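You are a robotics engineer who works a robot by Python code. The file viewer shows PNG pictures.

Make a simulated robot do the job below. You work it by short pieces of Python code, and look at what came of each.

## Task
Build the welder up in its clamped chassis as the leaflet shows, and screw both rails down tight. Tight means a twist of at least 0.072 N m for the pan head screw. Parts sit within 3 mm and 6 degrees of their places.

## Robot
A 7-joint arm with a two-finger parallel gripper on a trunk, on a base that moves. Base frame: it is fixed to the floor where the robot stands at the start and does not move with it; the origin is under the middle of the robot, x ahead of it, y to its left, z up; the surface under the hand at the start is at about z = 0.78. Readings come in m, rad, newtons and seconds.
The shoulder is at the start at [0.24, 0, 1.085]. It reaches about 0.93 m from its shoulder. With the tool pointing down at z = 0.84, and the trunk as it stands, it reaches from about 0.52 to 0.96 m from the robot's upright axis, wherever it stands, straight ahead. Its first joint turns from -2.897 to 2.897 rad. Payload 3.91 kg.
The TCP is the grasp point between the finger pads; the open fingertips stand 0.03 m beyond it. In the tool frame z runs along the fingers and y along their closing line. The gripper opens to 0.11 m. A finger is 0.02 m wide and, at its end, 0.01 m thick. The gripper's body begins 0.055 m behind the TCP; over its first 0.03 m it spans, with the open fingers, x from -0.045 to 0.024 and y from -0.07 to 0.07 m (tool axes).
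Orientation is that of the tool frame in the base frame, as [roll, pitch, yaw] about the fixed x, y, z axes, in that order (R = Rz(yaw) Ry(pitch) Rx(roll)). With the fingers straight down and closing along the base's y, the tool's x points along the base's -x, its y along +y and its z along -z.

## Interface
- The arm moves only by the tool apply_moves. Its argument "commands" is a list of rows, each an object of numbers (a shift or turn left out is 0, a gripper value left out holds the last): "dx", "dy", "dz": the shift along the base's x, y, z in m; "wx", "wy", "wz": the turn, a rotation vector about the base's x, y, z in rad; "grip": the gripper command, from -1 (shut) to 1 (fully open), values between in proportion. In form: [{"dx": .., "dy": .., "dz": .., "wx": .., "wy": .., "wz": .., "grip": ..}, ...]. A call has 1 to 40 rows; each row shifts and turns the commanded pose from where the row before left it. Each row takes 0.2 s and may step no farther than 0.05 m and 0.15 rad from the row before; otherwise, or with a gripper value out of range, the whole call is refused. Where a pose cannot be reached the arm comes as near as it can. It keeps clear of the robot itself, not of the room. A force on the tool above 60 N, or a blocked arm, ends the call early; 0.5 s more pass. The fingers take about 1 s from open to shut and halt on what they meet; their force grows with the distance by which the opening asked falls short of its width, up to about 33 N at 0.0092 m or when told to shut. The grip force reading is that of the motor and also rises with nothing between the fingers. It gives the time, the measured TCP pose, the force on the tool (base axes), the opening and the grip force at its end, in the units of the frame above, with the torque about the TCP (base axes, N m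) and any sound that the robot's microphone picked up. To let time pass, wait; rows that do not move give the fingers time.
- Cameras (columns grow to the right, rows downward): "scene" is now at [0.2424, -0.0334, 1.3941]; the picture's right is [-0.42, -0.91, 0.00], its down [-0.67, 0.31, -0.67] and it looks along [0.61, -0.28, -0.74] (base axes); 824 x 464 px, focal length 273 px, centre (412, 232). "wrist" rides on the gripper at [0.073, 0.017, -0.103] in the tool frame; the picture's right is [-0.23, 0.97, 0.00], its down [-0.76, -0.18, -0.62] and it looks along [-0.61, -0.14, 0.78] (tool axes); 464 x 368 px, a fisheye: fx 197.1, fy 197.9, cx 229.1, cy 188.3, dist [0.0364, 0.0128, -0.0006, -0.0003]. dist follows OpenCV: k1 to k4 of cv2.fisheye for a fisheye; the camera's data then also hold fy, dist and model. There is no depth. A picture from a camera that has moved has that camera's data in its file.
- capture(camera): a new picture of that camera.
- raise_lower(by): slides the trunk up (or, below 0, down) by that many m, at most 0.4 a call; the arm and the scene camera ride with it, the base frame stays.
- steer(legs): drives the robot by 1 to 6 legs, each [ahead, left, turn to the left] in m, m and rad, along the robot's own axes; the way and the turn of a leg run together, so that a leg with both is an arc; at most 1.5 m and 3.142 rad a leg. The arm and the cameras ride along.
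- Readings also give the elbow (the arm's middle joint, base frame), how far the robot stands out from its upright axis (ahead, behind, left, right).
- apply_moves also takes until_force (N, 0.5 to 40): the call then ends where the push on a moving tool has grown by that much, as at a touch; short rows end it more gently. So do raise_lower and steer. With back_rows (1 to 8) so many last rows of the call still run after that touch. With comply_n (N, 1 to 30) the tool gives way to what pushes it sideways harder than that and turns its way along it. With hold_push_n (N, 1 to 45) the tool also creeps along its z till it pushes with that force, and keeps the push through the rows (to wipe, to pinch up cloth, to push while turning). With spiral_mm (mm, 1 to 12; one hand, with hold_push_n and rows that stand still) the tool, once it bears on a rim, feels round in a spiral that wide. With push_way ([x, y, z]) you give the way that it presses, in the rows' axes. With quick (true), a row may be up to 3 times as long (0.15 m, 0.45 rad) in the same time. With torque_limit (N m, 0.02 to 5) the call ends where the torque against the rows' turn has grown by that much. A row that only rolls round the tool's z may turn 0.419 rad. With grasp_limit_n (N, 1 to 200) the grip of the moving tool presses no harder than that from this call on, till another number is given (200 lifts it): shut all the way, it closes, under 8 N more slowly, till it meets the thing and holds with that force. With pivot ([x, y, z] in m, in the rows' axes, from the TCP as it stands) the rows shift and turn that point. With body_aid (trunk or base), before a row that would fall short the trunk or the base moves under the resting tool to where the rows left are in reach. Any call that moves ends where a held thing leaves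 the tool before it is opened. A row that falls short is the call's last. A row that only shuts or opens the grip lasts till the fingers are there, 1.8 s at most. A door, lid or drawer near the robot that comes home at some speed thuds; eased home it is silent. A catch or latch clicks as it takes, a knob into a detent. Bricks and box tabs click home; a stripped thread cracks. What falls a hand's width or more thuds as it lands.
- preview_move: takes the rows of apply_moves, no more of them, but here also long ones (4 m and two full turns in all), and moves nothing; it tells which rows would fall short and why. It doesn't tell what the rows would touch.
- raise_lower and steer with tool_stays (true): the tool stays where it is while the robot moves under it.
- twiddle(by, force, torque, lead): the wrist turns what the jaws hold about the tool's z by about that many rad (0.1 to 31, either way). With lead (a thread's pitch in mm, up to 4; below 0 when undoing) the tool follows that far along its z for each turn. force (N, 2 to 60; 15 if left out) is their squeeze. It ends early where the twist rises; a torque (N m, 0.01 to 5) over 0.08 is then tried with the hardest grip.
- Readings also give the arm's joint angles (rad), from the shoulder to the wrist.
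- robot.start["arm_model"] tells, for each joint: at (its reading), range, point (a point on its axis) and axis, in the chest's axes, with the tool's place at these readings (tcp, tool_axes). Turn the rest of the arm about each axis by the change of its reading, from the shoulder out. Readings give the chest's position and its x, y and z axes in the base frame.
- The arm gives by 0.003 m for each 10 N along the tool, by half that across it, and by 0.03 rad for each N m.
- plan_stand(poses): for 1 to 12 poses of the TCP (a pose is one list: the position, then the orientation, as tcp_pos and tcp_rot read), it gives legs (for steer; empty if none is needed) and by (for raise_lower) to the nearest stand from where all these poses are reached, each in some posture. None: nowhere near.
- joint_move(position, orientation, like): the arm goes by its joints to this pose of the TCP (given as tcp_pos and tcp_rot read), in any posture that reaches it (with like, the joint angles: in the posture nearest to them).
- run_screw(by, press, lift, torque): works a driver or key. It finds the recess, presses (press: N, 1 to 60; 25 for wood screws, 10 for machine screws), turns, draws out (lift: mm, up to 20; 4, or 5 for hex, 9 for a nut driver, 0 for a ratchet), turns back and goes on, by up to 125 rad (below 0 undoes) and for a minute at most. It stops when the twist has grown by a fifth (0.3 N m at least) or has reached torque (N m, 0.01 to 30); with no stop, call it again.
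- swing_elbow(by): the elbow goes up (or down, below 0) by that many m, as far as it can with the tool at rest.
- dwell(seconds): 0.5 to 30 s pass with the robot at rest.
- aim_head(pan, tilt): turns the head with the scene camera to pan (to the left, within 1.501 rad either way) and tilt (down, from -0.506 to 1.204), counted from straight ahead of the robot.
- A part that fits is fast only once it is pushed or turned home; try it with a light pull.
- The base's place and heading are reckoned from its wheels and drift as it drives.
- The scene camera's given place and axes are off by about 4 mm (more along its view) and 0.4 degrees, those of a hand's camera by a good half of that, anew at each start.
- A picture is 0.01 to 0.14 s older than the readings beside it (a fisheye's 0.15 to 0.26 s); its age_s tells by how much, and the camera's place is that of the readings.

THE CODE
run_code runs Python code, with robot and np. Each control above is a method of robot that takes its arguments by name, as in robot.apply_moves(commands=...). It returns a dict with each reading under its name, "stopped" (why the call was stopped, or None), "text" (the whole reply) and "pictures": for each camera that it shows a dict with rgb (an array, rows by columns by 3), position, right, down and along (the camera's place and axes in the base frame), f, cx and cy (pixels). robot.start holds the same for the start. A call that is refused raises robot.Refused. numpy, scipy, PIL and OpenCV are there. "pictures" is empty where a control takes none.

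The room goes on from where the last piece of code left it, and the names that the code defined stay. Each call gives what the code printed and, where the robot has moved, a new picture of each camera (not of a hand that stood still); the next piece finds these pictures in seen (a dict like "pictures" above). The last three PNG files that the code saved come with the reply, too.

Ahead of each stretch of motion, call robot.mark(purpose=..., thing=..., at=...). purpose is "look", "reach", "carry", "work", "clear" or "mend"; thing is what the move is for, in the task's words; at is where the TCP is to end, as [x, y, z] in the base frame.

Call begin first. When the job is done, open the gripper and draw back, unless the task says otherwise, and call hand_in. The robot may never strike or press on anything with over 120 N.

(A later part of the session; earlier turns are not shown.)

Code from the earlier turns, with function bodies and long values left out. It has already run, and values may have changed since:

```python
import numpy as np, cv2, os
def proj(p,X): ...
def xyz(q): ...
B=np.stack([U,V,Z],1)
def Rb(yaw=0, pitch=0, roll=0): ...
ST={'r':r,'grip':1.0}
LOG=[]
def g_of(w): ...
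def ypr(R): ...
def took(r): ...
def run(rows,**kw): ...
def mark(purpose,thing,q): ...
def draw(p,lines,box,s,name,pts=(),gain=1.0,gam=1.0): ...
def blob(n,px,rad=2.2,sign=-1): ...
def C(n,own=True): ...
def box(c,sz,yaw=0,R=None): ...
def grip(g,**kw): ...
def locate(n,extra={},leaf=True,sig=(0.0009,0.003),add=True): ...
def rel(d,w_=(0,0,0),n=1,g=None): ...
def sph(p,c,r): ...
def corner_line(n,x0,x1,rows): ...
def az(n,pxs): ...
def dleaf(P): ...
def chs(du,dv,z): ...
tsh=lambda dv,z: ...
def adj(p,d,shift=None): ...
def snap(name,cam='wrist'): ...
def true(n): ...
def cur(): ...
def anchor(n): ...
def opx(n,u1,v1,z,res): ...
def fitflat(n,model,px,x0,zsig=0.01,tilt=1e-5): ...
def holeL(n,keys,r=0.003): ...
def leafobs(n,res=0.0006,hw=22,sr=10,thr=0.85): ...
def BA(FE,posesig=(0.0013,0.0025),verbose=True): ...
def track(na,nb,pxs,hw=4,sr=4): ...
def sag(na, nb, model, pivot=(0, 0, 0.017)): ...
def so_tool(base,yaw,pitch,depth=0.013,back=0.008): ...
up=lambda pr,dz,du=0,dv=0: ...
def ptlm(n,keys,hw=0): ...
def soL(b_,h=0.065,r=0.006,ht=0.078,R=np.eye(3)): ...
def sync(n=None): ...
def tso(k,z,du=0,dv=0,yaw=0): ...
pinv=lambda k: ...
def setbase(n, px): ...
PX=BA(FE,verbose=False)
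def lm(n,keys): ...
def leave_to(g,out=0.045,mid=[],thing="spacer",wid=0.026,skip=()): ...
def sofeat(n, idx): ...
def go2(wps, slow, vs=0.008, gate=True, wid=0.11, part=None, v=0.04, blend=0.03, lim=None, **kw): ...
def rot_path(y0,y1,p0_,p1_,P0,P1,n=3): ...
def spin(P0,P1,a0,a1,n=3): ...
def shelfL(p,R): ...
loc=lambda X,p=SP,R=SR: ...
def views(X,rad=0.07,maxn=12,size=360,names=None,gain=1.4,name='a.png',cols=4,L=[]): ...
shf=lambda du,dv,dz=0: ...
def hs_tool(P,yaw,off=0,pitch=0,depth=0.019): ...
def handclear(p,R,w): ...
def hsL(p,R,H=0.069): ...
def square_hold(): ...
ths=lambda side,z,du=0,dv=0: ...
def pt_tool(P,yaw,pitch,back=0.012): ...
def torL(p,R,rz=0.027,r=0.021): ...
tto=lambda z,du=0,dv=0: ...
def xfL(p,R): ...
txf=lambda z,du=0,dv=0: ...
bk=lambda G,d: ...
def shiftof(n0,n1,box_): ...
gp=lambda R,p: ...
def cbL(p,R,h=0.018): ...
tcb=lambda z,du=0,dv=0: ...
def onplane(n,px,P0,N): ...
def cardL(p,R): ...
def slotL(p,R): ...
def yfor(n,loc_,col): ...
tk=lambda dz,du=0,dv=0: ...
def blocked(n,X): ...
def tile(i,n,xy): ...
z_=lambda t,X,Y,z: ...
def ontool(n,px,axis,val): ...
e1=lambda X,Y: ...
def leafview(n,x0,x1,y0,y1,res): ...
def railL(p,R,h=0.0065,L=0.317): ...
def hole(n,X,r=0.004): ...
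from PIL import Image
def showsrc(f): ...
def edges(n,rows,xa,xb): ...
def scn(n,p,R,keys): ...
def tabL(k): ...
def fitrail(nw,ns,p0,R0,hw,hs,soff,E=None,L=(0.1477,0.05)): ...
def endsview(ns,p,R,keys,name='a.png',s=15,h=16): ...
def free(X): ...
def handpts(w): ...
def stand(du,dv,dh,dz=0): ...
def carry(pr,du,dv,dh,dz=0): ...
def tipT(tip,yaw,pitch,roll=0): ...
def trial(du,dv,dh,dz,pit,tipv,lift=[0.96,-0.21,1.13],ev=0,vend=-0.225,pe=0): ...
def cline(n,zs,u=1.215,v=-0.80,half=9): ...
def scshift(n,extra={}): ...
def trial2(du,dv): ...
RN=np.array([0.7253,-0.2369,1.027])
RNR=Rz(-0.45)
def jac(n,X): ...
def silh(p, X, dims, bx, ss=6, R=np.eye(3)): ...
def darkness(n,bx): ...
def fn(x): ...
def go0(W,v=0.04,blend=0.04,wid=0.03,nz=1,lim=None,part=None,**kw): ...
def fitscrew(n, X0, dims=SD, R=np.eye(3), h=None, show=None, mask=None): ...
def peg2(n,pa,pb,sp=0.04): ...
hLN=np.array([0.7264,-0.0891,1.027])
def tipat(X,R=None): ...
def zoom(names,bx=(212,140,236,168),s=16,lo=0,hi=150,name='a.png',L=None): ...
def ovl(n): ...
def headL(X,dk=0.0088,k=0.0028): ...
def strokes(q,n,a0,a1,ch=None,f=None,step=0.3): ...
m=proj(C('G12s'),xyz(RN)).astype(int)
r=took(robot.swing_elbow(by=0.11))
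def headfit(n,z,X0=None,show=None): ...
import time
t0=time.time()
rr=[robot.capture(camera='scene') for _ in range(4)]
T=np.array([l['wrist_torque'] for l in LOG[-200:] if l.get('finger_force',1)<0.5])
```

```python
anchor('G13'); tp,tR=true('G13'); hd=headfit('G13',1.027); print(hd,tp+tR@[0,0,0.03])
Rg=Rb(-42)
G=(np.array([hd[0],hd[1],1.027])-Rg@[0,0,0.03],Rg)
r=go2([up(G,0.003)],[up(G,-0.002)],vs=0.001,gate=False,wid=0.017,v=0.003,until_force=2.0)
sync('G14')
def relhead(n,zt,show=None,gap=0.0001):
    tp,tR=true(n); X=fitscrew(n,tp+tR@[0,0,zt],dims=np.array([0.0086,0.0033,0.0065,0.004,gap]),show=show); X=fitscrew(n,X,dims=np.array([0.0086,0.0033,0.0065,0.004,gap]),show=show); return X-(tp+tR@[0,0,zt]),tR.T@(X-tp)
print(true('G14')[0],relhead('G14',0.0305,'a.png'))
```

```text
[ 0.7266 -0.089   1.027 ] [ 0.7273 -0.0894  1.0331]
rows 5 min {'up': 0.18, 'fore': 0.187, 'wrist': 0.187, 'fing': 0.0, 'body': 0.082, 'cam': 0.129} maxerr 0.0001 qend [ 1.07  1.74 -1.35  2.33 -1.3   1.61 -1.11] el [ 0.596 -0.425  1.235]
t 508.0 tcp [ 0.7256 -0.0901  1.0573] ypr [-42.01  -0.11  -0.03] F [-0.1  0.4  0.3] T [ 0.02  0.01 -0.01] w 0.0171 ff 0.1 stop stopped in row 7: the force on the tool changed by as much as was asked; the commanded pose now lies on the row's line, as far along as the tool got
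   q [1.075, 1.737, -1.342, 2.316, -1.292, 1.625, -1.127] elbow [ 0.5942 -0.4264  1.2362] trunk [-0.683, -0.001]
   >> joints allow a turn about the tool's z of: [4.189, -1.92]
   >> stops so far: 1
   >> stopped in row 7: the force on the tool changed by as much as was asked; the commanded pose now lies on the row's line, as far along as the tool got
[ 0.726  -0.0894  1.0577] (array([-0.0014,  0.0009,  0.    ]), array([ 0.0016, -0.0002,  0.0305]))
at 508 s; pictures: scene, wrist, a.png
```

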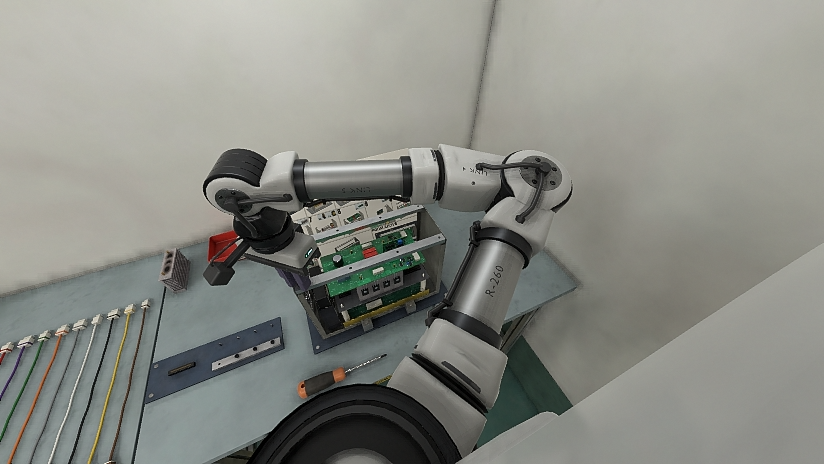

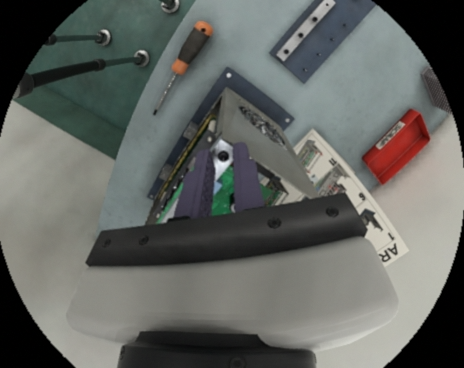

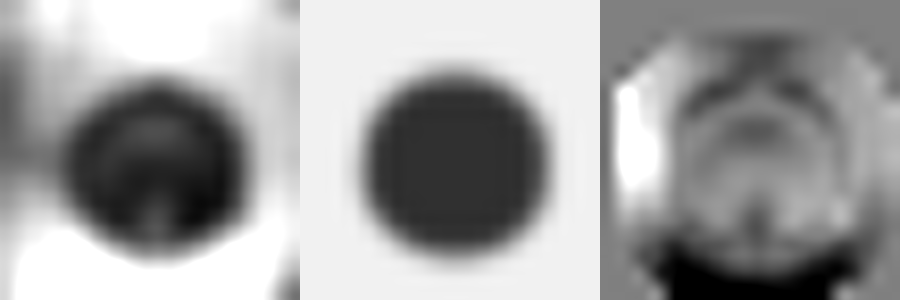

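```python
mark("work","pan head screw",[0.7263,-0.0891,1.0575])
def torq(n=8):
    T=[];F=[]
    for i in range(n):
        r=robot.apply_moves(commands=[dict(dx=0.0)]); ST['r']=r; T.append(r['wrist_torque']); F.append(r['contact_force'])
    T=np.array(T); F=np.array(F); print('   torque',np.round(T.mean(0),3),'+-%.3f'%(0.02/np.sqrt(n)),'Tz',T[:,2],'F',np.round(F.mean(0),1),'w',r['grip_width'],'z',r['tcp_pos'][2]); return T.mean(0)[2]
ST['cmd']=None
run(rel([-0.001,0.0007,0])+[dict(grip=-1.0)],grasp_limit_n=200)
y0=ypr(cur()[1])[0]
r=run([dict(wz=-0.06)]*40,torque_limit=0.11); print('turned',y0-ypr(cur()[1])[0])
torq(6)
```

```text
t 508.8 tcp [ 0.7233 -0.0876  1.0582] ypr [-42.01  -0.11  -0.03] F [1.8 1.9 0.6] T [ 0.05 -0.08  0.  ] w 0.0077 ff 32.8 stop None
   q [1.073, 1.738, -1.339, 2.32, -1.288, 1.623, -1.122] elbow [ 0.5942 -0.4264  1.2362] trunk [-0.683, -0.001]
   >> joints allow a turn about the tool's z of: [4.189, -1.92]
   >> stops so far: 1
t 517.3 tcp [ 0.7246 -0.0896  1.0583] ypr [-179.69   -0.63    0.03] F [ 4.7 -1.3  0.7] T [ 0.02 -0.14  0.  ] w 0.0077 ff 32.8 stop None
   q [1.108, 1.871, -1.388, 2.325, -1.239, 1.491, 1.244] elbow [ 0.5794 -0.4218  1.2813] trunk [-0.683, -0.001]
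   >> joints allow a turn about the tool's z of: [1.745, -4.363]
   >> stops so far: 1
turned 137.6817581699368
   torque [-0.062 -0.152 -0.007] +-0.008 Tz [ 0.02  0.   -0.03 -0.04 -0.02  0.03] F [ 4.7 -2.2 -0.1] w 0.0077 z 1.0595
at 519 s; pictures: scene, wrist
```

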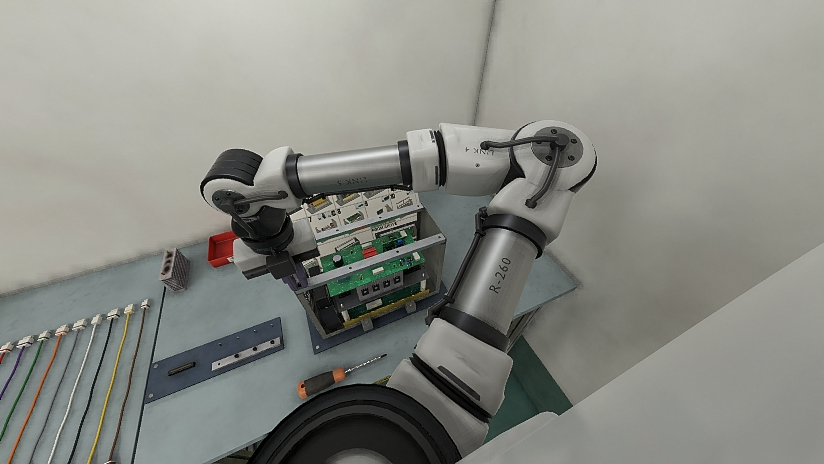

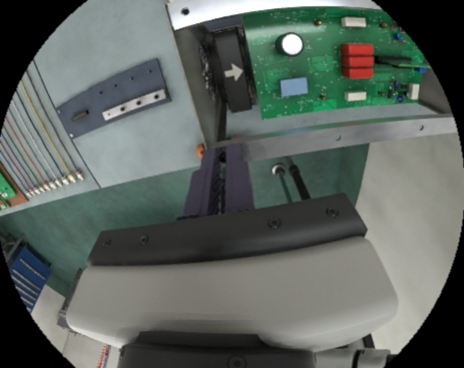

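```python
def roll(a,step,dxy=(0,0),dz=0,**kw):
    n=int(np.ceil(abs(a)/step)); rows=[dict(wz=-a/n) for _ in range(n)]
    k=min(n,3)
    for r_ in rows[:k]: r_.update(dx=float(dxy[0])/k,dy=float(dxy[1])/k)
    if dz:
        for r_ in rows: r_['dz']=dz/n
    q7=ST['r']['joint angles'][6]; r=run(rows,**kw); ST['cmd']=None; print('   rolled %.2f'%(ST['r']['joint angles'][6]-q7)); return r
r=roll(1.5,0.12,dxy=(0.0007,-0.0003),torque_limit=0.11)
torq(3)
sync('G15'); 
try: locate('G15',add=False)
except Exception as e: print(e)
```

```text
t 522.2 tcp [ 0.7235 -0.09    1.0581] ypr [94.08 -0.57 -0.26] F [ 3.1 -1.8 -0.3] T [-0.06 -0.03  0.  ] w 0.0077 ff 32.7 stop None
   q [1.112, 1.923, -1.415, 2.325, -1.216, 1.447, 2.731] elbow [ 0.575  -0.4179  1.2998] trunk [-0.683, -0.001]
   >> joints allow a turn about the tool's z of: [0.349, -5.76]
   >> stops so far: 1
   rolled 1.49
   torque [-0.023 -0.073  0.   ] +-0.012 Tz [ 0.   -0.01  0.01] F [ 3.  -1.1 -0.1] w 0.0077 z 1.0593
G15 leaf 36 rms 0.09 {}
   tool [ 0.7251 -0.0892  1.0595] [94.1  -0.29 -0.47] corr mm [-1.7  2.6  0.2] deg [ 0.2  -0.09 -0.2 ]
at 523 s; pictures: scene, wrist
```

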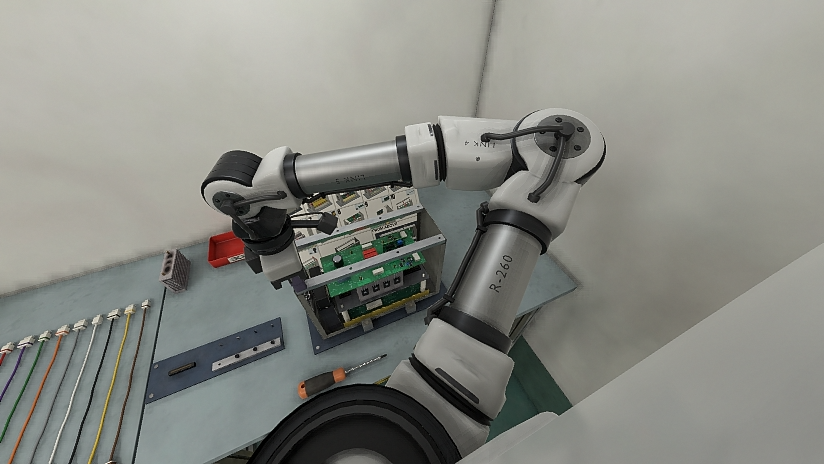

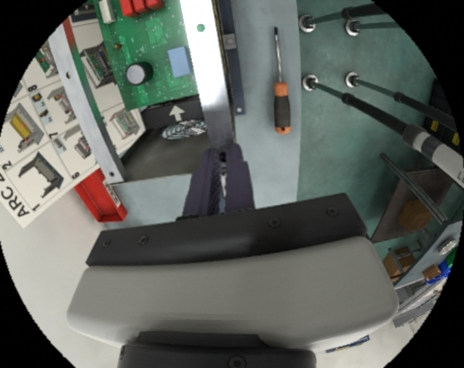

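```python
grip(g_of(0.016))
sync('G16'); locate('G16',add=False)
for n in ['G10','G16']:
    tp,tR=true(n); print(n,tp,[np.round(headfit(n,z),4).tolist() for z in (1.026,1.027,1.028,1.029)])
print(relhead('G16',0.031,'a.png'))
Image.fromarray(zoom(['G10','G14','G16'],hi=None,bx=(208,140,240,172),s=14)).save('b.png')
```

```text
t 524.7 tcp [ 0.7239 -0.0899  1.061 ] ypr [94.48 -0.29  0.03] F [-0.8 -0.3 -0.7] T [ 0.01 -0.03  0.01] w 0.0164 ff 0.1 stop None
   q [1.112, 1.923, -1.41, 2.321, -1.208, 1.45, 2.724] elbow [ 0.575  -0.4179  1.2998] trunk [-0.683, -0.001]
   >> mean force: [0.89, -0.35, -0.75]
   >> joints allow a turn about the tool's z of: [0.349, -5.76]
   >> stops so far: 1
G16 leaf 36 rms 0.09 {}
   tool [ 0.7245 -0.0886  1.0609] [94.32 -0.18 -0.07] corr mm [-1.5  2.  -0.6] deg [ 0.1  -0.05 -0.22] 
G10 [ 0.726  -0.0891  1.0586] [[0.725, -0.0905, 1.026], [0.7251, -0.0899, 1.027], [0.7252, -0.0894, 1.028], [0.7254, -0.0888, 1.029]]
G16 [ 0.7245 -0.0886  1.0609] [[0.7259, -0.0877, 1.026], [0.7258, -0.0882, 1.027], [0.7257, -0.0888, 1.028], [0.7255, -0.0893, 1.029]]
(array([ 0.0009, -0.0012,  0.    ]), array([ 0.0012, -0.0008,  0.031 ]))
at 525 s; pictures: scene, wrist, a.png, b.png
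```

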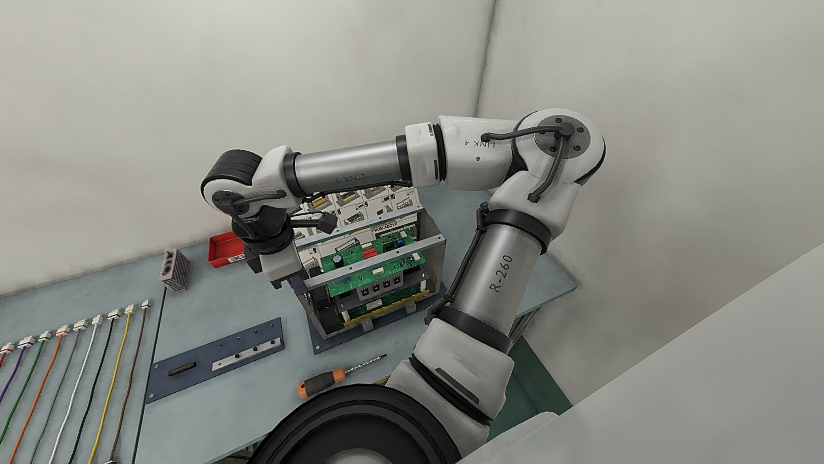

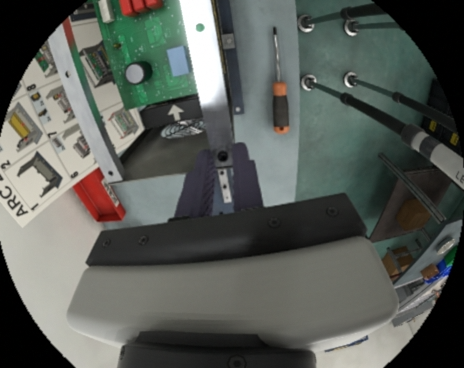

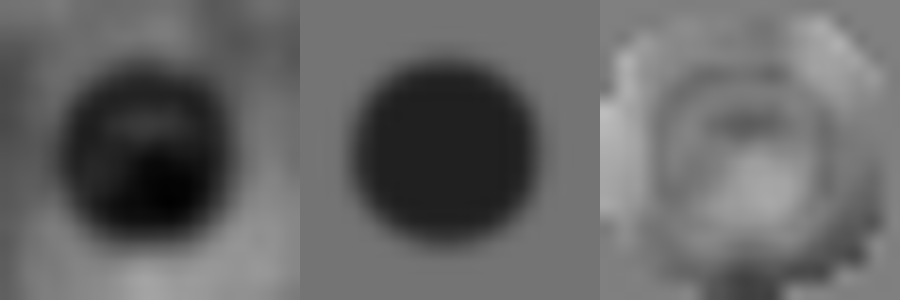

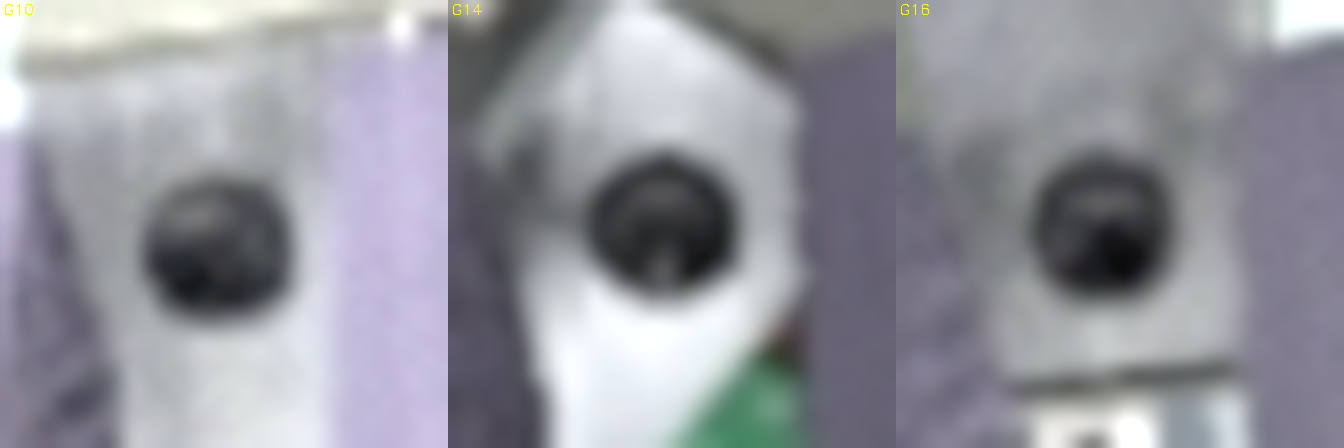

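```python
d=B@np.array([0.001,0,0])
roll(-5.1,0.4,dxy=d[:2])
def touch(maxd=0.005,n=5):
    r=run(rel([0,0,-maxd],n=n)+[dict(dx=0.0)],until_force=2.0); ST['cmd']=None; return r
touch()
sync('G17'); print(relhead('G17',0.030))
grip(-1,grasp_limit_n=15)
r=roll(5.1,0.17,torque_limit=0.05)
torq(3)
```

```text
t 527.8 tcp [ 0.7262 -0.088   1.0594] ypr [26.81 -0.17  0.09] F [-0.1 -0.9  0.6] T [0. 0. 0.] w 0.0164 ff 0.0 stop None
   q [1.051, 1.662, -1.304, 2.311, -1.318, 1.705, -2.306] elbow [ 0.6023 -0.4228  1.2097] trunk [-0.683, -0.001]
   >> joints allow a turn about the tool's z of: [5.411, -0.698]
   >> stops so far: 1
   rolled -5.03
t 529.2 tcp [ 0.7271 -0.0886  1.0576] ypr [26.64 -0.23  0.03] F [ 0.7 -0.4  0.5] T [ 0.01  0.   -0.01] w 0.0164 ff 0.1 stop stopped in row 4: the force on the tool changed by as much as was asked; the commanded pose now lies on the row's line, as far along as the tool got
   q [1.052, 1.66, -1.309, 2.314, -1.325, 1.702, -2.302] elbow [ 0.6025 -0.4235  1.2104] trunk [-0.683, -0.001]
   >> joints allow a turn about the tool's z of: [5.411, -0.698]
   >> stops so far: 1
   >> stopped in row 4: the force on the tool changed by as much as was asked; the commanded pose now lies on the row's line, as far along as the tool got
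(array([-0.0018, -0.0009,  0.    ]), array([ 0.002, -0.   ,  0.03 ]))
t 530.1 tcp [ 0.727  -0.0886  1.0584] ypr [26.64 -0.23  0.03] F [ 0.  -0.3  1. ] T [-0.02  0.01 -0.01] w 0.0079 ff 21.1 stop None
   q [1.052, 1.66, -1.309, 2.314, -1.323, 1.702, -2.302] elbow [ 0.6025 -0.4235  1.2104] trunk [-0.683, -0.001]
   >> mean force: [0.23, 0.3, 0.2]
   >> joints allow a turn about the tool's z of: [5.411, -0.698]
   >> stops so far: 1
t 532.5 tcp [ 0.7249 -0.0887  1.0567] ypr [-31.87  -0.17  -0.09] F [-0.  -1.3  0.1] T [ 0.03  0.02 -0.03] w 0.0076 ff 19.9 stop stopped in row 8: the torque grew by the amount asked; the commanded pose is now the measured one
   q [1.082, 1.77, -1.353, 2.316, -1.274, 1.593, -1.312] elbow [ 0.5907 -0.4266  1.2472] trunk [-0.683, -0.001]
   >> joints allow a turn about the tool's z of: [4.363, -1.745]
   >> stops so far: 1
   >> stopped in row 8: the torque grew by the amount asked; the commanded pose is now the measured one
   rolled 0.99
   torque [ 0.     0.027 -0.013] +-0.012 Tz [-0.01 -0.03  0.  ] F [-0.3 -0.1 -3.2] w 0.0076 z 1.0579
at 534 s; pictures: scene, wrist
```

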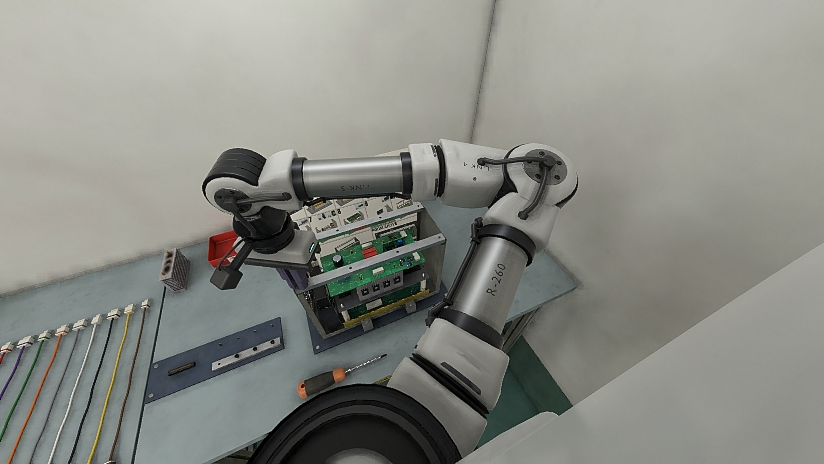

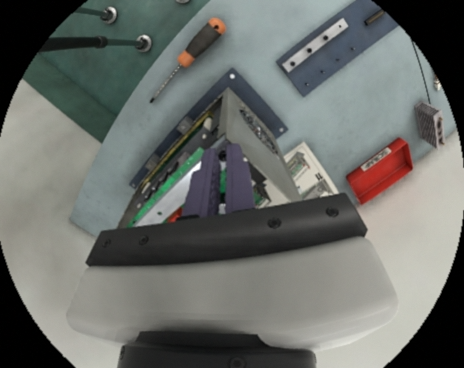

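```python
run([dict(dz=-0.001,grip=-1.0)],grasp_limit_n=200)
r=roll(2.4,0.06,torque_limit=0.11)
torq(5)
```

```text
t 534.1 tcp [ 0.7249 -0.0887  1.0567] ypr [-31.81  -0.11  -0.09] F [-0.3  0.1  0.2] T [-0.    0.03 -0.01] w 0.0076 ff 20.1 stop None
   q [1.082, 1.77, -1.353, 2.316, -1.274, 1.593, -1.312] elbow [ 0.5907 -0.4266  1.2472] trunk [-0.683, -0.001]
   >> joints allow a turn about the tool's z of: [4.363, -1.745]
   >> stops so far: 1
t 544.1 tcp [ 0.7246 -0.0885  1.0566] ypr [-169.15   -0.17    0.03] F [-0.6 -0.3  1.2] T [-0.02  0.02  0.03] w 0.0076 ff 20.2 stop None
   q [1.11, 1.908, -1.408, 2.321, -1.218, 1.456, 1.042] elbow [ 0.5775 -0.4165  1.292 ] trunk [-0.683, -0.001]
   >> joints allow a turn about the tool's z of: [1.92, -4.189]
   >> stops so far: 1
   rolled 2.35
   torque [0.018 0.014 0.008] +-0.009 Tz [ 0.    0.01  0.01  0.03 -0.01] F [-0.  -0.1 -0. ] w 0.0076 z 1.0578
at 546 s; pictures: scene, wrist
```

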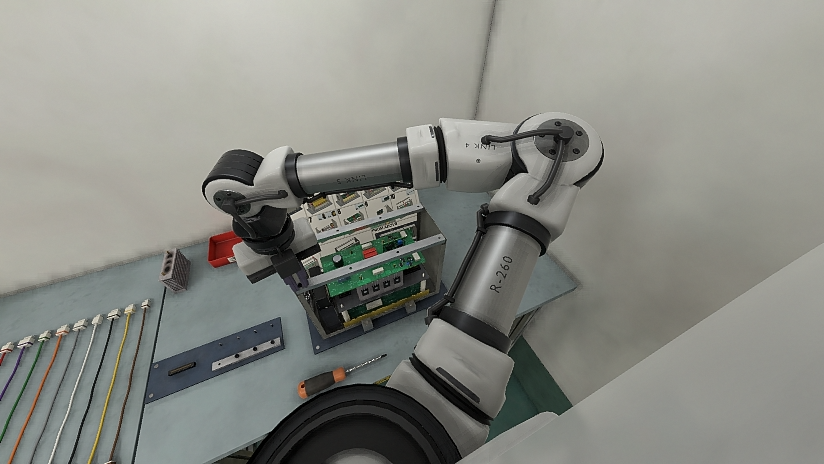

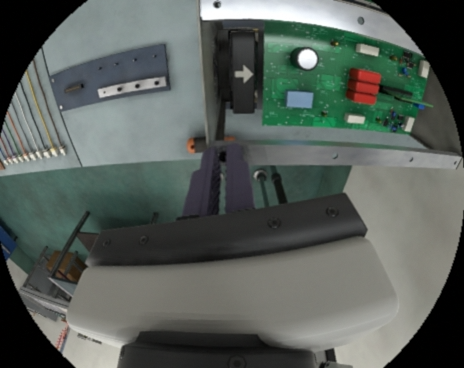

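```python
def sounds(r):
    return [l for l in r['text'].split('\n') if 'sound' in l or 'heard' in l or 'crack' in l]
r=roll(1.7,0.12,torque_limit=0.09); print(sounds(r))
if not r['stopped']:
    grip(g_of(0.016))
    sync('G18'); locate('G18',add=False); print([np.round(headfit('G18',z),4).tolist() for z in (1.026,1.027,1.028,1.029)])
    roll(-5.1,0.4); touch(0.004,4)
    grip(-1,grasp_limit_n=200)
    r=roll(4.7,0.12,torque_limit=0.09); print(sounds(r))
torq(4)
```

```text
t 549.7 tcp [ 0.7239 -0.0891  1.0591] ypr [93.56 -0.   -0.09] F [ 1.7 -0.6  0.6] T [-0.04 -0.01  0.01] w 0.0078 ff 20.7 stop None
   q [1.117, 1.962, -1.424, 2.32, -1.187, 1.41, 2.726] elbow [ 0.5705 -0.4141  1.3086] trunk [-0.683, -0.001]
   >> joints allow a turn about the tool's z of: [0.349, -5.76]
   >> stops so far: 1
   rolled 1.68
[]
t 550.3 tcp [ 0.7237 -0.0886  1.0579] ypr [93.44  0.06 -0.09] F [-0.4  0.7 -0.2] T [ 0.01 -0.02  0.01] w 0.0158 ff 0.0 stop None
   q [1.121, 1.962, -1.424, 2.321, -1.187, 1.41, 2.724] elbow [ 0.57   -0.4151  1.3105] trunk [-0.683, -0.001]
   >> mean force: [0.74, 0.2, 0.12]
   >> joints allow a turn about the tool's z of: [0.349, -5.76]
   >> stops so far: 1
G18 leaf 36 rms 0.08 {}
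   tool [ 0.7249 -0.0885  1.0597] [93.28  0.15 -0.26] corr mm [-1.3  2.   0.3] deg [ 0.09 -0.18 -0.21] 
[[0.7257, -0.0881, 1.026], [0.7256, -0.0886, 1.027], [0.7255, -0.0891, 1.028], [0.7254, -0.0897, 1.029]]
t 553.5 tcp [ 0.7242 -0.0876  1.0591] ypr [25.55 -0.06  0.09] F [ 0.2 -0.1  0.1] T [0.01 0.   0.01] w 0.0158 ff 0.0 stop None
   q [1.063, 1.689, -1.319, 2.318, -1.312, 1.67, -2.288] elbow [ 0.598  -0.4258  1.223 ] trunk [-0.683, -0.001]
   >> joints allow a turn about the tool's z of: [5.411, -0.698]
   >> stops so far: 1
   rolled -5.01
t 554.6 tcp [ 0.7241 -0.0875  1.0587] ypr [25.49  0.06  0.09] F [-0.   0.3  0.3] T [-0.01  0.01 -0.04] w 0.0158 ff 0.0 stop stopped in row 3: the force on the tool changed by as much as was asked; the commanded pose now lies on the row's line, as far along as the tool got
   q [1.063, 1.688, -1.321, 2.32, -1.314, 1.67, -2.286] elbow [ 0.598  -0.4258  1.223 ] trunk [-0.683, -0.001]
   >> joints allow a turn about the tool's z of: [5.411, -0.698]
   >> stops so far: 1
   >> stopped in row 3: the force on the tool changed by as much as was asked; the commanded pose now lies on the row's line, as far along as the tool got
t 556.0 tcp [ 0.7242 -0.0879  1.0596] ypr [25.32  0.06 -0.03] F [ 0.2 -1.5  2.4] T [-0.02  0.02 -0.07] w 0.0076 ff 32.8 stop None
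   q [1.063, 1.689, -1.319, 2.318, -1.312, 1.67, -2.286] elbow [ 0.598  -0.4258  1.223 ] trunk [-0.683, -0.001]
   >> mean force: [0.26, -0.87, 0.2]
   >> joints allow a turn about the tool's z of: [5.411, -0.698]
   >> stops so far: 1
t 557.4 tcp [ 0.7241 -0.088   1.0592] ypr [6.06 0.06 0.03] F [ 0.3  0.  -0.8] T [ 0.04 -0.01  0.04] w 0.0072 ff 33.2 stop stopped in row 4: the torque grew by the amount asked; the commanded pose is now the measured one
   q [1.072, 1.724, -1.335, 2.32, -1.299, 1.635, -1.96] elbow [ 0.5931 -0.4265  1.2329] trunk [-0.683, -0.001]
   >> joints allow a turn about the tool's z of: [5.061, -1.047]
   >> stops so far: 1
   >> stopped in row 4: the torque grew by the amount asked; the commanded pose is now the measured one
   rolled 0.33
[]
   torque [-0.005  0.002  0.028] +-0.010 Tz [-0.01  0.04  0.06  0.02] F [-0.8 -0.  -5.4] w 0.0072 z 1.0604
at 559 s; pictures: scene, wrist
```

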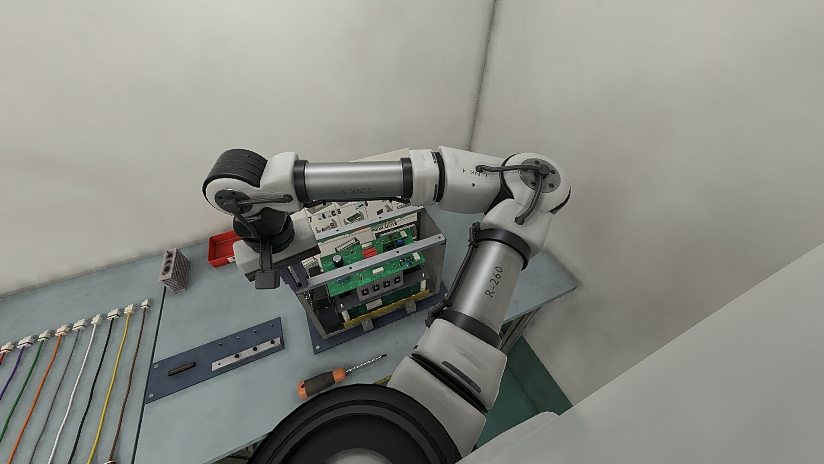

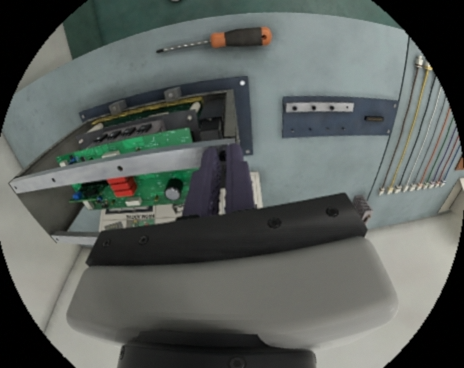

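```python
def steps(n,da,target=0.105,dz=0):
    Ts=[]
    for i in range(n):
        r=robot.apply_moves(commands=[dict(wz=-da,dz=dz if i==0 else 0.0)]); ST['r']=r; ST['cmd']=None
        Ts.append(r['wrist_torque'][2]); print('  q7 %.3f'%r['joint angles'][6],'Tz',r['wrist_torque'][2],'F',r['contact_force'],'w',r['grip_width'],'z',r['tcp_pos'][2],sounds(r),r['stopped'])
        if r['stopped'] or Ts[-1]>target+0.035 or (len(Ts)>=2 and np.mean(Ts[-2:])>target): break
    return Ts
steps(6,0.05,dz=-0.0018)
```

```text
q7 -1.909 Tz 0.01 F [0.3, -1.8, 2.7] w 0.0072 z 1.0604 [] None
  q7 -1.868 Tz 0.07 F [1.5, -0.2, 3.6] w 0.0072 z 1.0604 [] None
  q7 -1.817 Tz 0.1 F [0.4, -0.6, 3.9] w 0.0072 z 1.0604 [] None
  q7 -1.766 Tz 0.09 F [0.9, 0.1, 2.8] w 0.0073 z 1.0603 [] None
  q7 -1.721 Tz 0.07 F [-0.5, 0.5, 3.5] w 0.0072 z 1.0603 [] None
  q7 -1.674 Tz 0.05 F [0.7, -0.4, 3.8] w 0.0072 z 1.0597 [] None
at 563 s; pictures: scene, wrist
```

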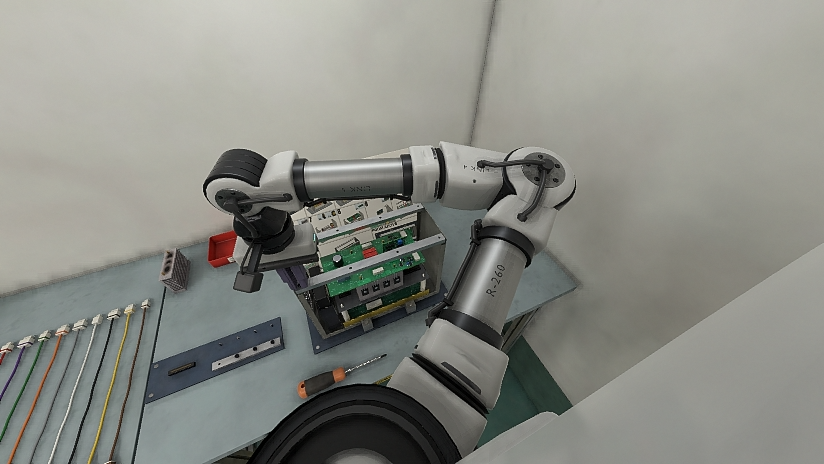

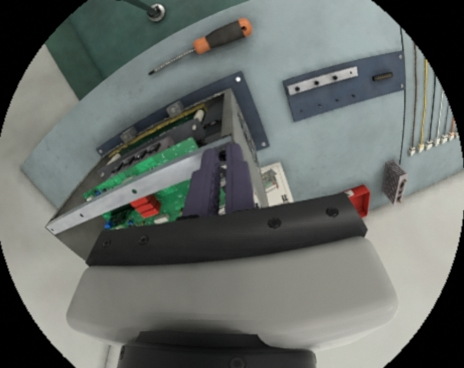

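```python
Ts=steps(10,0.06,target=0.115,dz=0.0007); print(np.mean(Ts))
torq(6)
```

```text
q7 -1.620 Tz 0.05 F [1.1, 3.2, -0.1] w 0.0076 z 1.0596 [] None
  q7 -1.559 Tz 0.07 F [2.5, 3.2, 2.9] w 0.0076 z 1.0597 [] None
  q7 -1.499 Tz 0.06 F [1.1, 0.0, -0.9] w 0.0076 z 1.0597 [] None
  q7 -1.443 Tz 0.06 F [0.7, -0.6, 0.0] w 0.0074 z 1.0588 [] None
  q7 -1.384 Tz 0.06 F [-0.4, -1.2, 0.1] w 0.0074 z 1.0587 [] None
  q7 -1.325 Tz 0.0 F [-1.1, -0.1, -1.6] w 0.0074 z 1.0588 [] None
  q7 -1.267 Tz 0.0 F [-2.5, 1.6, 0.7] w 0.0074 z 1.0588 [] None
  q7 -1.215 Tz -0.02 F [-2.9, 2.3, 0.4] w 0.0074 z 1.0588 [] None
  q7 -1.148 Tz 0.03 F [-0.4, 0.5, -0.1] w 0.0074 z 1.0588 [] None
  q7 -1.094 Tz 0.1 F [-0.3, -0.4, -0.1] w 0.0075 z 1.0588 [] None
0.040999999999999995
   torque [-0.005 -0.002  0.018] +-0.008 Tz [ 0.03  0.04  0.04 -0.02  0.01  0.01] F [-0.8 -0.6 -0.1] w 0.0075 z 1.0588
at 570 s; pictures: scene, wrist
```

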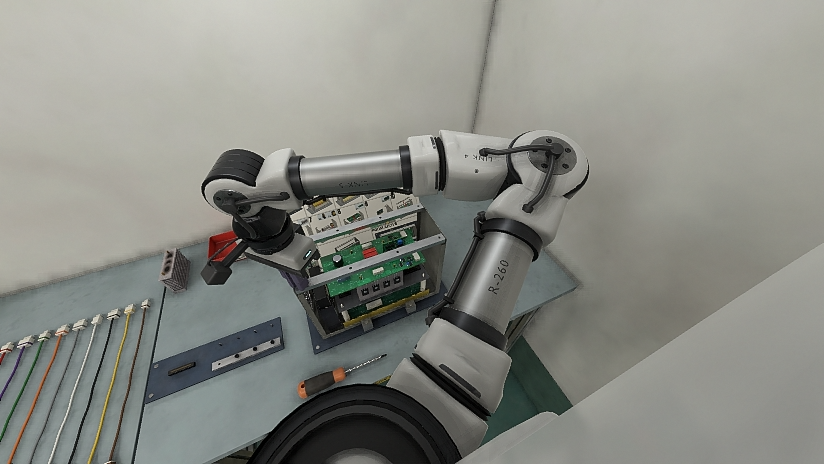

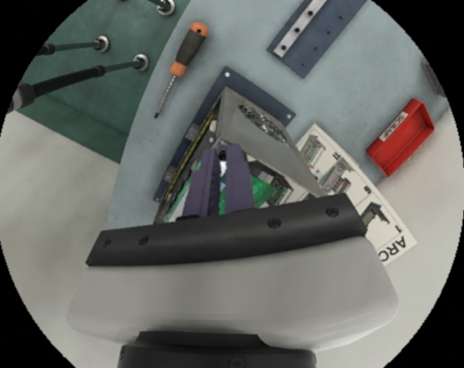

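```python
grip(g_of(0.015))
r=run(rel([0,0,-0.004],n=4)+[dict(dx=0.0)],until_force=4.0); ST['cmd']=None
r=run(rel([0,0,-0.0012])+[dict(dx=0.0)]*2)
sync('G19'); print(relhead('G19',0.030))
grip(-1,grasp_limit_n=200)
torq(3)
```

```text
t 571.9 tcp [ 0.7253 -0.0901  1.0576] ypr [-45.28   0.23   0.03] F [-0.2 -0.   1. ] T [-0.03 -0.02  0.01] w 0.0156 ff 0.1 stop None
   q [1.094, 1.831, -1.377, 2.32, -1.255, 1.534, -1.094] elbow [ 0.5832 -0.4232  1.2657] trunk [-0.683, -0.001]
   >> mean force: [-0.12, -0.05, -1.11]
   >> joints allow a turn about the tool's z of: [4.189, -1.92]
   >> stops so far: 1
t 573.2 tcp [ 0.7252 -0.0901  1.0572] ypr [-45.28   0.23   0.03] F [-0.2 -0.3  0.2] T [ 0.01  0.02 -0.03] w 0.0155 ff 0.2 stop stopped in row 4: the force on the tool changed by as much as was asked; the commanded pose now lies on the row's line, as far along as the tool got
   q [1.094, 1.831, -1.379, 2.321, -1.255, 1.532, -1.094] elbow [ 0.5859 -0.4236  1.266 ] trunk [-0.683, -0.001]
   >> joints allow a turn about the tool's z of: [4.189, -1.92]
   >> stops so far: 1
   >> stopped in row 4: the force on the tool changed by as much as was asked; the commanded pose now lies on the row's line, as far along as the tool got
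t 573.8 tcp [ 0.7253 -0.0901  1.0572] ypr [-45.28   0.23   0.03] F [-0.2 -0.4  2.7] T [0.05 0.04 0.01] w 0.0155 ff 0.1 stop None
   q [1.094, 1.831, -1.379, 2.321, -1.257, 1.532, -1.094] elbow [ 0.5859 -0.4236  1.266 ] trunk [-0.683, -0.001]
   >> mean force: [-0.38, -0.14, 1.74]
   >> joints allow a turn about the tool's z of: [4.189, -1.92]
   >> stops so far: 1
(array([-0.0015,  0.0013,  0.    ]), array([ 0.002 , -0.0001,  0.03  ]))
t 574.6 tcp [ 0.7251 -0.0902  1.0572] ypr [-45.28   0.23   0.15] F [-1.3 -0.3  2.9] T [ 0.04 -0.01  0.  ] w 0.0076 ff 32.6 stop None
   q [1.096, 1.829, -1.379, 2.321, -1.257, 1.532, -1.094] elbow [ 0.5847 -0.4219  1.268 ] trunk [-0.683, -0.001]
   >> mean force: [0.1, -0.14, 2.73]
   >> joints allow a turn about the tool's z of: [4.189, -1.92]
   >> stops so far: 1
   torque [0.    0.033 0.023] +-0.012 Tz [0.01 0.02 0.04] F [ 0.  -0.   2.8] w 0.0076 z 1.0584
at 576 s; pictures: scene, wrist
```

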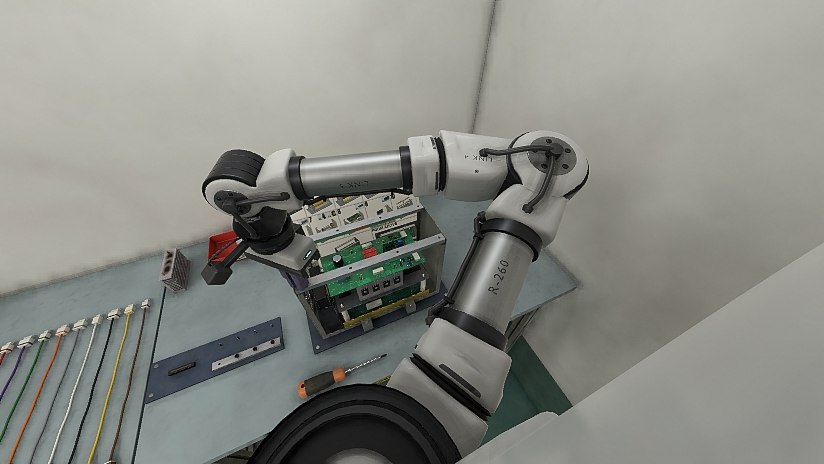

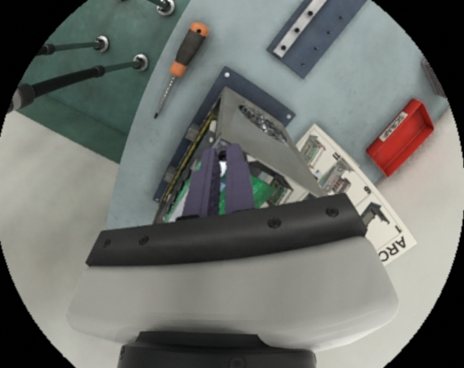

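```python
run([dict(dz=0.0008)])
r=roll(1.0,0.05,torque_limit=0.13); print(r['text'])
```

```text
t 575.8 tcp [ 0.7252 -0.0902  1.0572] ypr [-45.28   0.23   0.15] F [ 0.2 -0.8  0.2] T [0.01 0.01 0.  ] w 0.0076 ff 33.1 stop None
   q [1.096, 1.831, -1.379, 2.321, -1.257, 1.532, -1.094] elbow [ 0.5835 -0.4233  1.2662] trunk [-0.683, -0.001]
   >> joints allow a turn about the tool's z of: [4.189, -1.92]
   >> stops so far: 1
t 581.7 tcp [ 0.7249 -0.0902  1.0572] ypr [-102.46    0.23   -0.03] F [-1.2 -0.   0. ] T [-0.01 -0.02  0.03] w 0.0076 ff 32.7 stop None
   q [1.107, 1.906, -1.408, 2.318, -1.215, 1.464, -0.12] elbow [ 0.5782 -0.4196  1.2911] trunk [-0.683, -0.001]
   >> joints allow a turn about the tool's z of: [3.142, -2.967]
   >> stops so far: 1
   rolled 0.97
time: 581.7
tcp_pos: [0.7104, -0.1798, 1.0584]
tcp_rot: [-3.141, 0.004, 1.234]
contact_force: [-1.2, 0.1, 0.0]
wrist_torque: [-0.01, -0.02, 0.03]
grip_width: 0.0076
finger_force: 32.7
joint angles: [1.107, 1.906, -1.408, 2.318, -1.215, 1.464, -0.12]
elbow: [0.5228, -0.4868, 1.2911]
joints allow a turn about the tool's z of: [3.142, -2.967]
trunk travel left (down, up): [-0.683, -0.001]
robot x, y, heading: [0.132, -0.1552, -0.103]
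stands out: [0.637, 0.34, 0.34, 0.357]
chest position: [0.2725, -0.1703, 1.1687]
chest axes: [[0.9945, -0.1045, 0.0], [0.1045, 0.9945, 0.0], [0.0, 0.0, 1.0]]
head pan, tilt: [-0.431, 0.834]
stops so far: 1
at 582 s; pictures: scene, wrist
```

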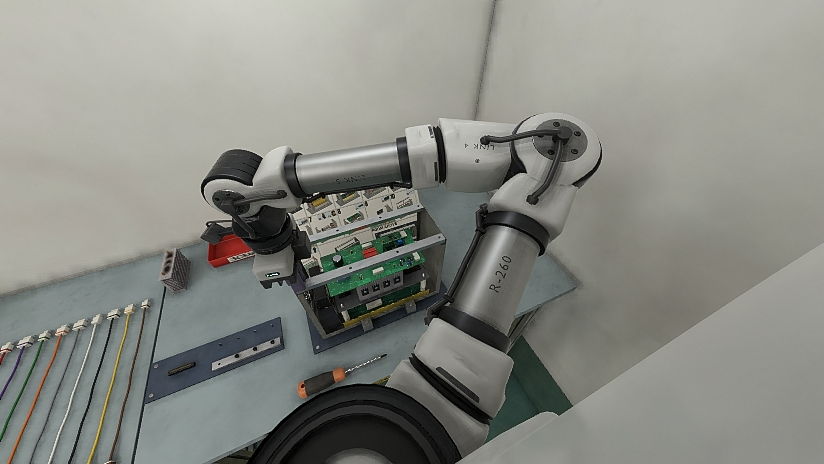

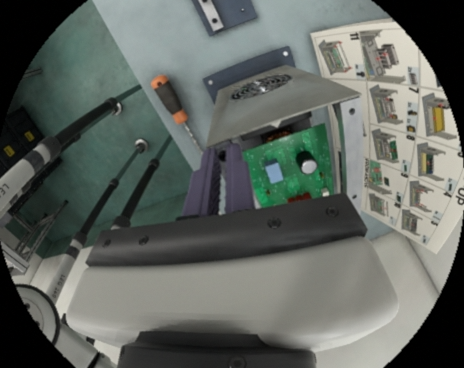

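```python
r=roll(1.8,0.3,torque_limit=0.11); print(r['text'])
```

```text
t 582.5 tcp [ 0.7236 -0.091   1.0584] ypr [-109.16    0.74   -0.26] F [-0.3  0.6  0.2] T [-0.01  0.01  0.04] w 0.0079 ff 33.0 stop stopped in row 2: the torque grew by the amount asked; the commanded pose is now the measured one
   q [1.105, 1.887, -1.401, 2.316, -1.22, 1.489, 0.002] elbow [ 0.5807 -0.4198  1.285 ] trunk [-0.683, -0.001]
   >> joints allow a turn about the tool's z of: [2.967, -3.142]
   >> stops so far: 1
   >> stopped in row 2: the torque grew by the amount asked; the commanded pose is now the measured one
   rolled 0.12
time: 582.5
tcp_pos: [0.709, -0.1804, 1.0596]
tcp_rot: [-3.137, 0.013, 1.117]
contact_force: [-0.2, 0.6, 0.2]
wrist_torque: [-0.01, 0.01, 0.04]
grip_width: 0.0079
finger_force: 33.0
joint angles: [1.105, 1.887, -1.401, 2.316, -1.22, 1.489, 0.002]
elbow: [0.5253, -0.4874, 1.285]
joints allow a turn about the tool's z of: [2.967, -3.142]
trunk travel left (down, up): [-0.683, -0.001]
robot x, y, heading: [0.1321, -0.1552, -0.103]
stands out: [0.642, 0.34, 0.34, 0.358]
chest position: [0.2726, -0.1703, 1.1687]
chest axes: [[0.9945, -0.1044, -0.0001], [0.1044, 0.9945, 0.0002], [0.0001, -0.0002, 1.0]]
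head pan, tilt: [-0.431, 0.834]
stops so far: 1
stopped in row 2: the torque grew by the amount asked; the commanded pose is now the measured one
at 583 s; pictures: scene, wrist
```

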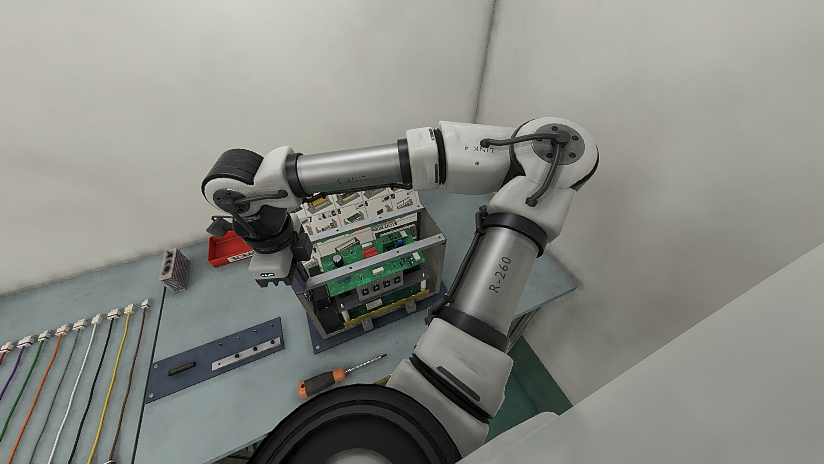

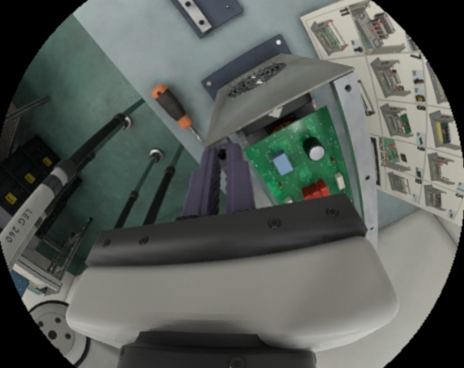

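```python
b=torq(4)
r=roll(0.9,0.05,torque_limit=0.09); print(r['stopped'])
```

```text
   torque [0.    0.015 0.005] +-0.010 Tz [ 0.01  0.03 -0.02  0.  ] F [-0.1 -0.2 -3.2] w 0.0079 z 1.0596
t 588.5 tcp [ 0.7243 -0.0901  1.0585] ypr [-141.59    0.46   -0.32] F [-0.2  0.4 -1.2] T [0.03 0.02 0.01] w 0.0077 ff 32.9 stop stopped in row 12: the torque grew by the amount asked; the commanded pose is now the measured one
   q [1.112, 1.906, -1.405, 2.316, -1.206, 1.466, 0.555] elbow [ 0.5778 -0.4179  1.2916] trunk [-0.682, 0.0]
   >> joints allow a turn about the tool's z of: [2.443, -3.665]
   >> stops so far: 1
   >> stopped in row 12: the torque grew by the amount asked; the commanded pose is now the measured one
   rolled 0.55
stopped in row 12: the torque grew by the amount asked; the commanded pose is now the measured one
at 589 s; pictures: scene, wrist
```

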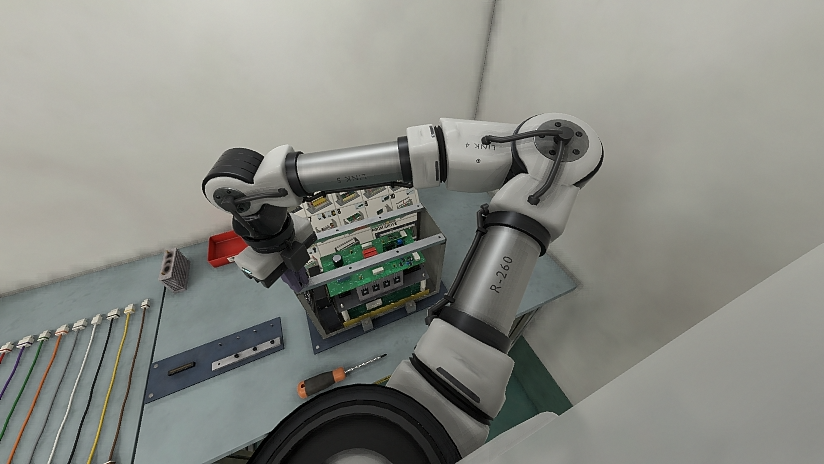

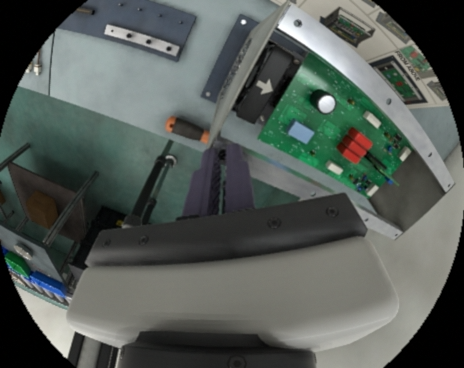

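```python
mark("clear","pan head screw",[0.7263,-0.0891,1.10])
grip(g_of(0.018))
sync('G20'); tp,tR=true('G20'); anchor('G20')
Image.fromarray(zoom(['G20'],hi=None,bx=(198,130,250,180),s=12)).save('b.png')
PEG={4:np.array([0.8115,0.1584,0.7954]),3:np.array([0.8111,0.1184,0.7954]),2:np.array([0.8107,0.0784,0.7954]),1:np.array([0.8103,0.0384,0.7954])}
for i in PEG: PX['peg%d'%i]=PEG[i]
SC={i:np.array([0.7616-0.0004*(4-i),0.1585-0.04*(4-i),0.797]) for i in (1,2,3,4)}
def toscrew(i):
    tp,tR=ST['cmd']; Hs=(np.array([SC[i][0],SC[i][1],0.84]),Rb(-90))
    mark("reach","pan head screw",Hs[0]-[0,0,0.016])
    return [(tp+[0,0,0.025],tR),(np.array([0.75,min(0.03,SC[i][1]),1.10]),Rb(-90),g_of(0.017)),up(Hs,0.16,0,-0.005),up(Hs,0.04),Hs]
W=toscrew(3)
go0(W,wid=0.018,blend=0.05,nz=2,lim=dict(fing=0.0))
def pegloc(n):
    ex={}
    for i in PEG:
        px=proj(C(n),xyz(PEG[i]))
        if 5<px[1]<192 and px[0]>262: ex['peg%d'%i]=blob(n,px,3.0,1)[1:]
    locate(n,ex,leaf=False,add=False,sig=(0.002,0.002))
sync('J1'); pegloc('J1')
a=fitscrew('J1',SC[3],dims=np.array([0.0084,0.0033,0.006,0.0046,0.0054]),show='a.png'); tp,tR=true('J1'); print(a,tR.T@(a-tp))
```

```text
t 589.4 tcp [ 0.7243 -0.0901  1.0585] ypr [-141.48    0.46   -0.32] F [-0.1 -0.4  0.2] T [0.   0.   0.02] w 0.0185 ff 0.0 stop None
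   q [1.112, 1.904, -1.405, 2.316, -1.206, 1.466, 0.555] elbow [ 0.5768 -0.4189  1.293 ] trunk [-0.682, 0.0]
   >> mean force: [-0.21, 0.08, -0.11]
   >> joints allow a turn about the tool's z of: [2.443, -3.665]
   >> stops so far: 1
rows 17 min {'up': 0.046, 'fore': 0.023, 'wrist': 0.151, 'fing': 0.007, 'body': 0.092, 'cam': 0.13} maxerr 0.0000 qend [ 0.39  1.5  -1.85  1.94 -1.74  1.34  0.03] el [ 0.736 -0.231  1.134]
t 593.2 tcp [0.7591 0.1174 0.8409] ypr [-90.31  -0.06  -0.15] F [ 0.1 -0.3  0.3] T [-0.    0.02 -0.05] w 0.0176 ff 0.0 stop None
   q [0.384, 1.534, -1.864, 1.946, -1.712, 1.311, 0.035] elbow [ 0.7386 -0.2297  1.1408] trunk [-0.682, 0.0]
   >> mean force: [-0.1, 0.07, -0.27]
   >> joints allow a turn about the tool's z of: [3.142, -2.967]
   >> stops so far: 1
J1 leaf 0 rms 0.00 {'peg4': [-0.04, -0.01], 'peg3': [0.02, 0.02], 'peg2': [0.02, -0.0]}
   tool [0.76   0.1175 0.8408] [-90.35  -0.07  -0.17] corr mm [-1.6  1.2 -0.6] deg [-0.01  0.   -0.15] ('true-aim mm', array([-1.2, -1. ,  0.8]), array([ 0.07,  0.17, -0.35]))
[0.7612 0.1186 0.797 ] [0.001  0.0013 0.0438]
at 593 s; pictures: scene, wrist, b.png, a.png
```

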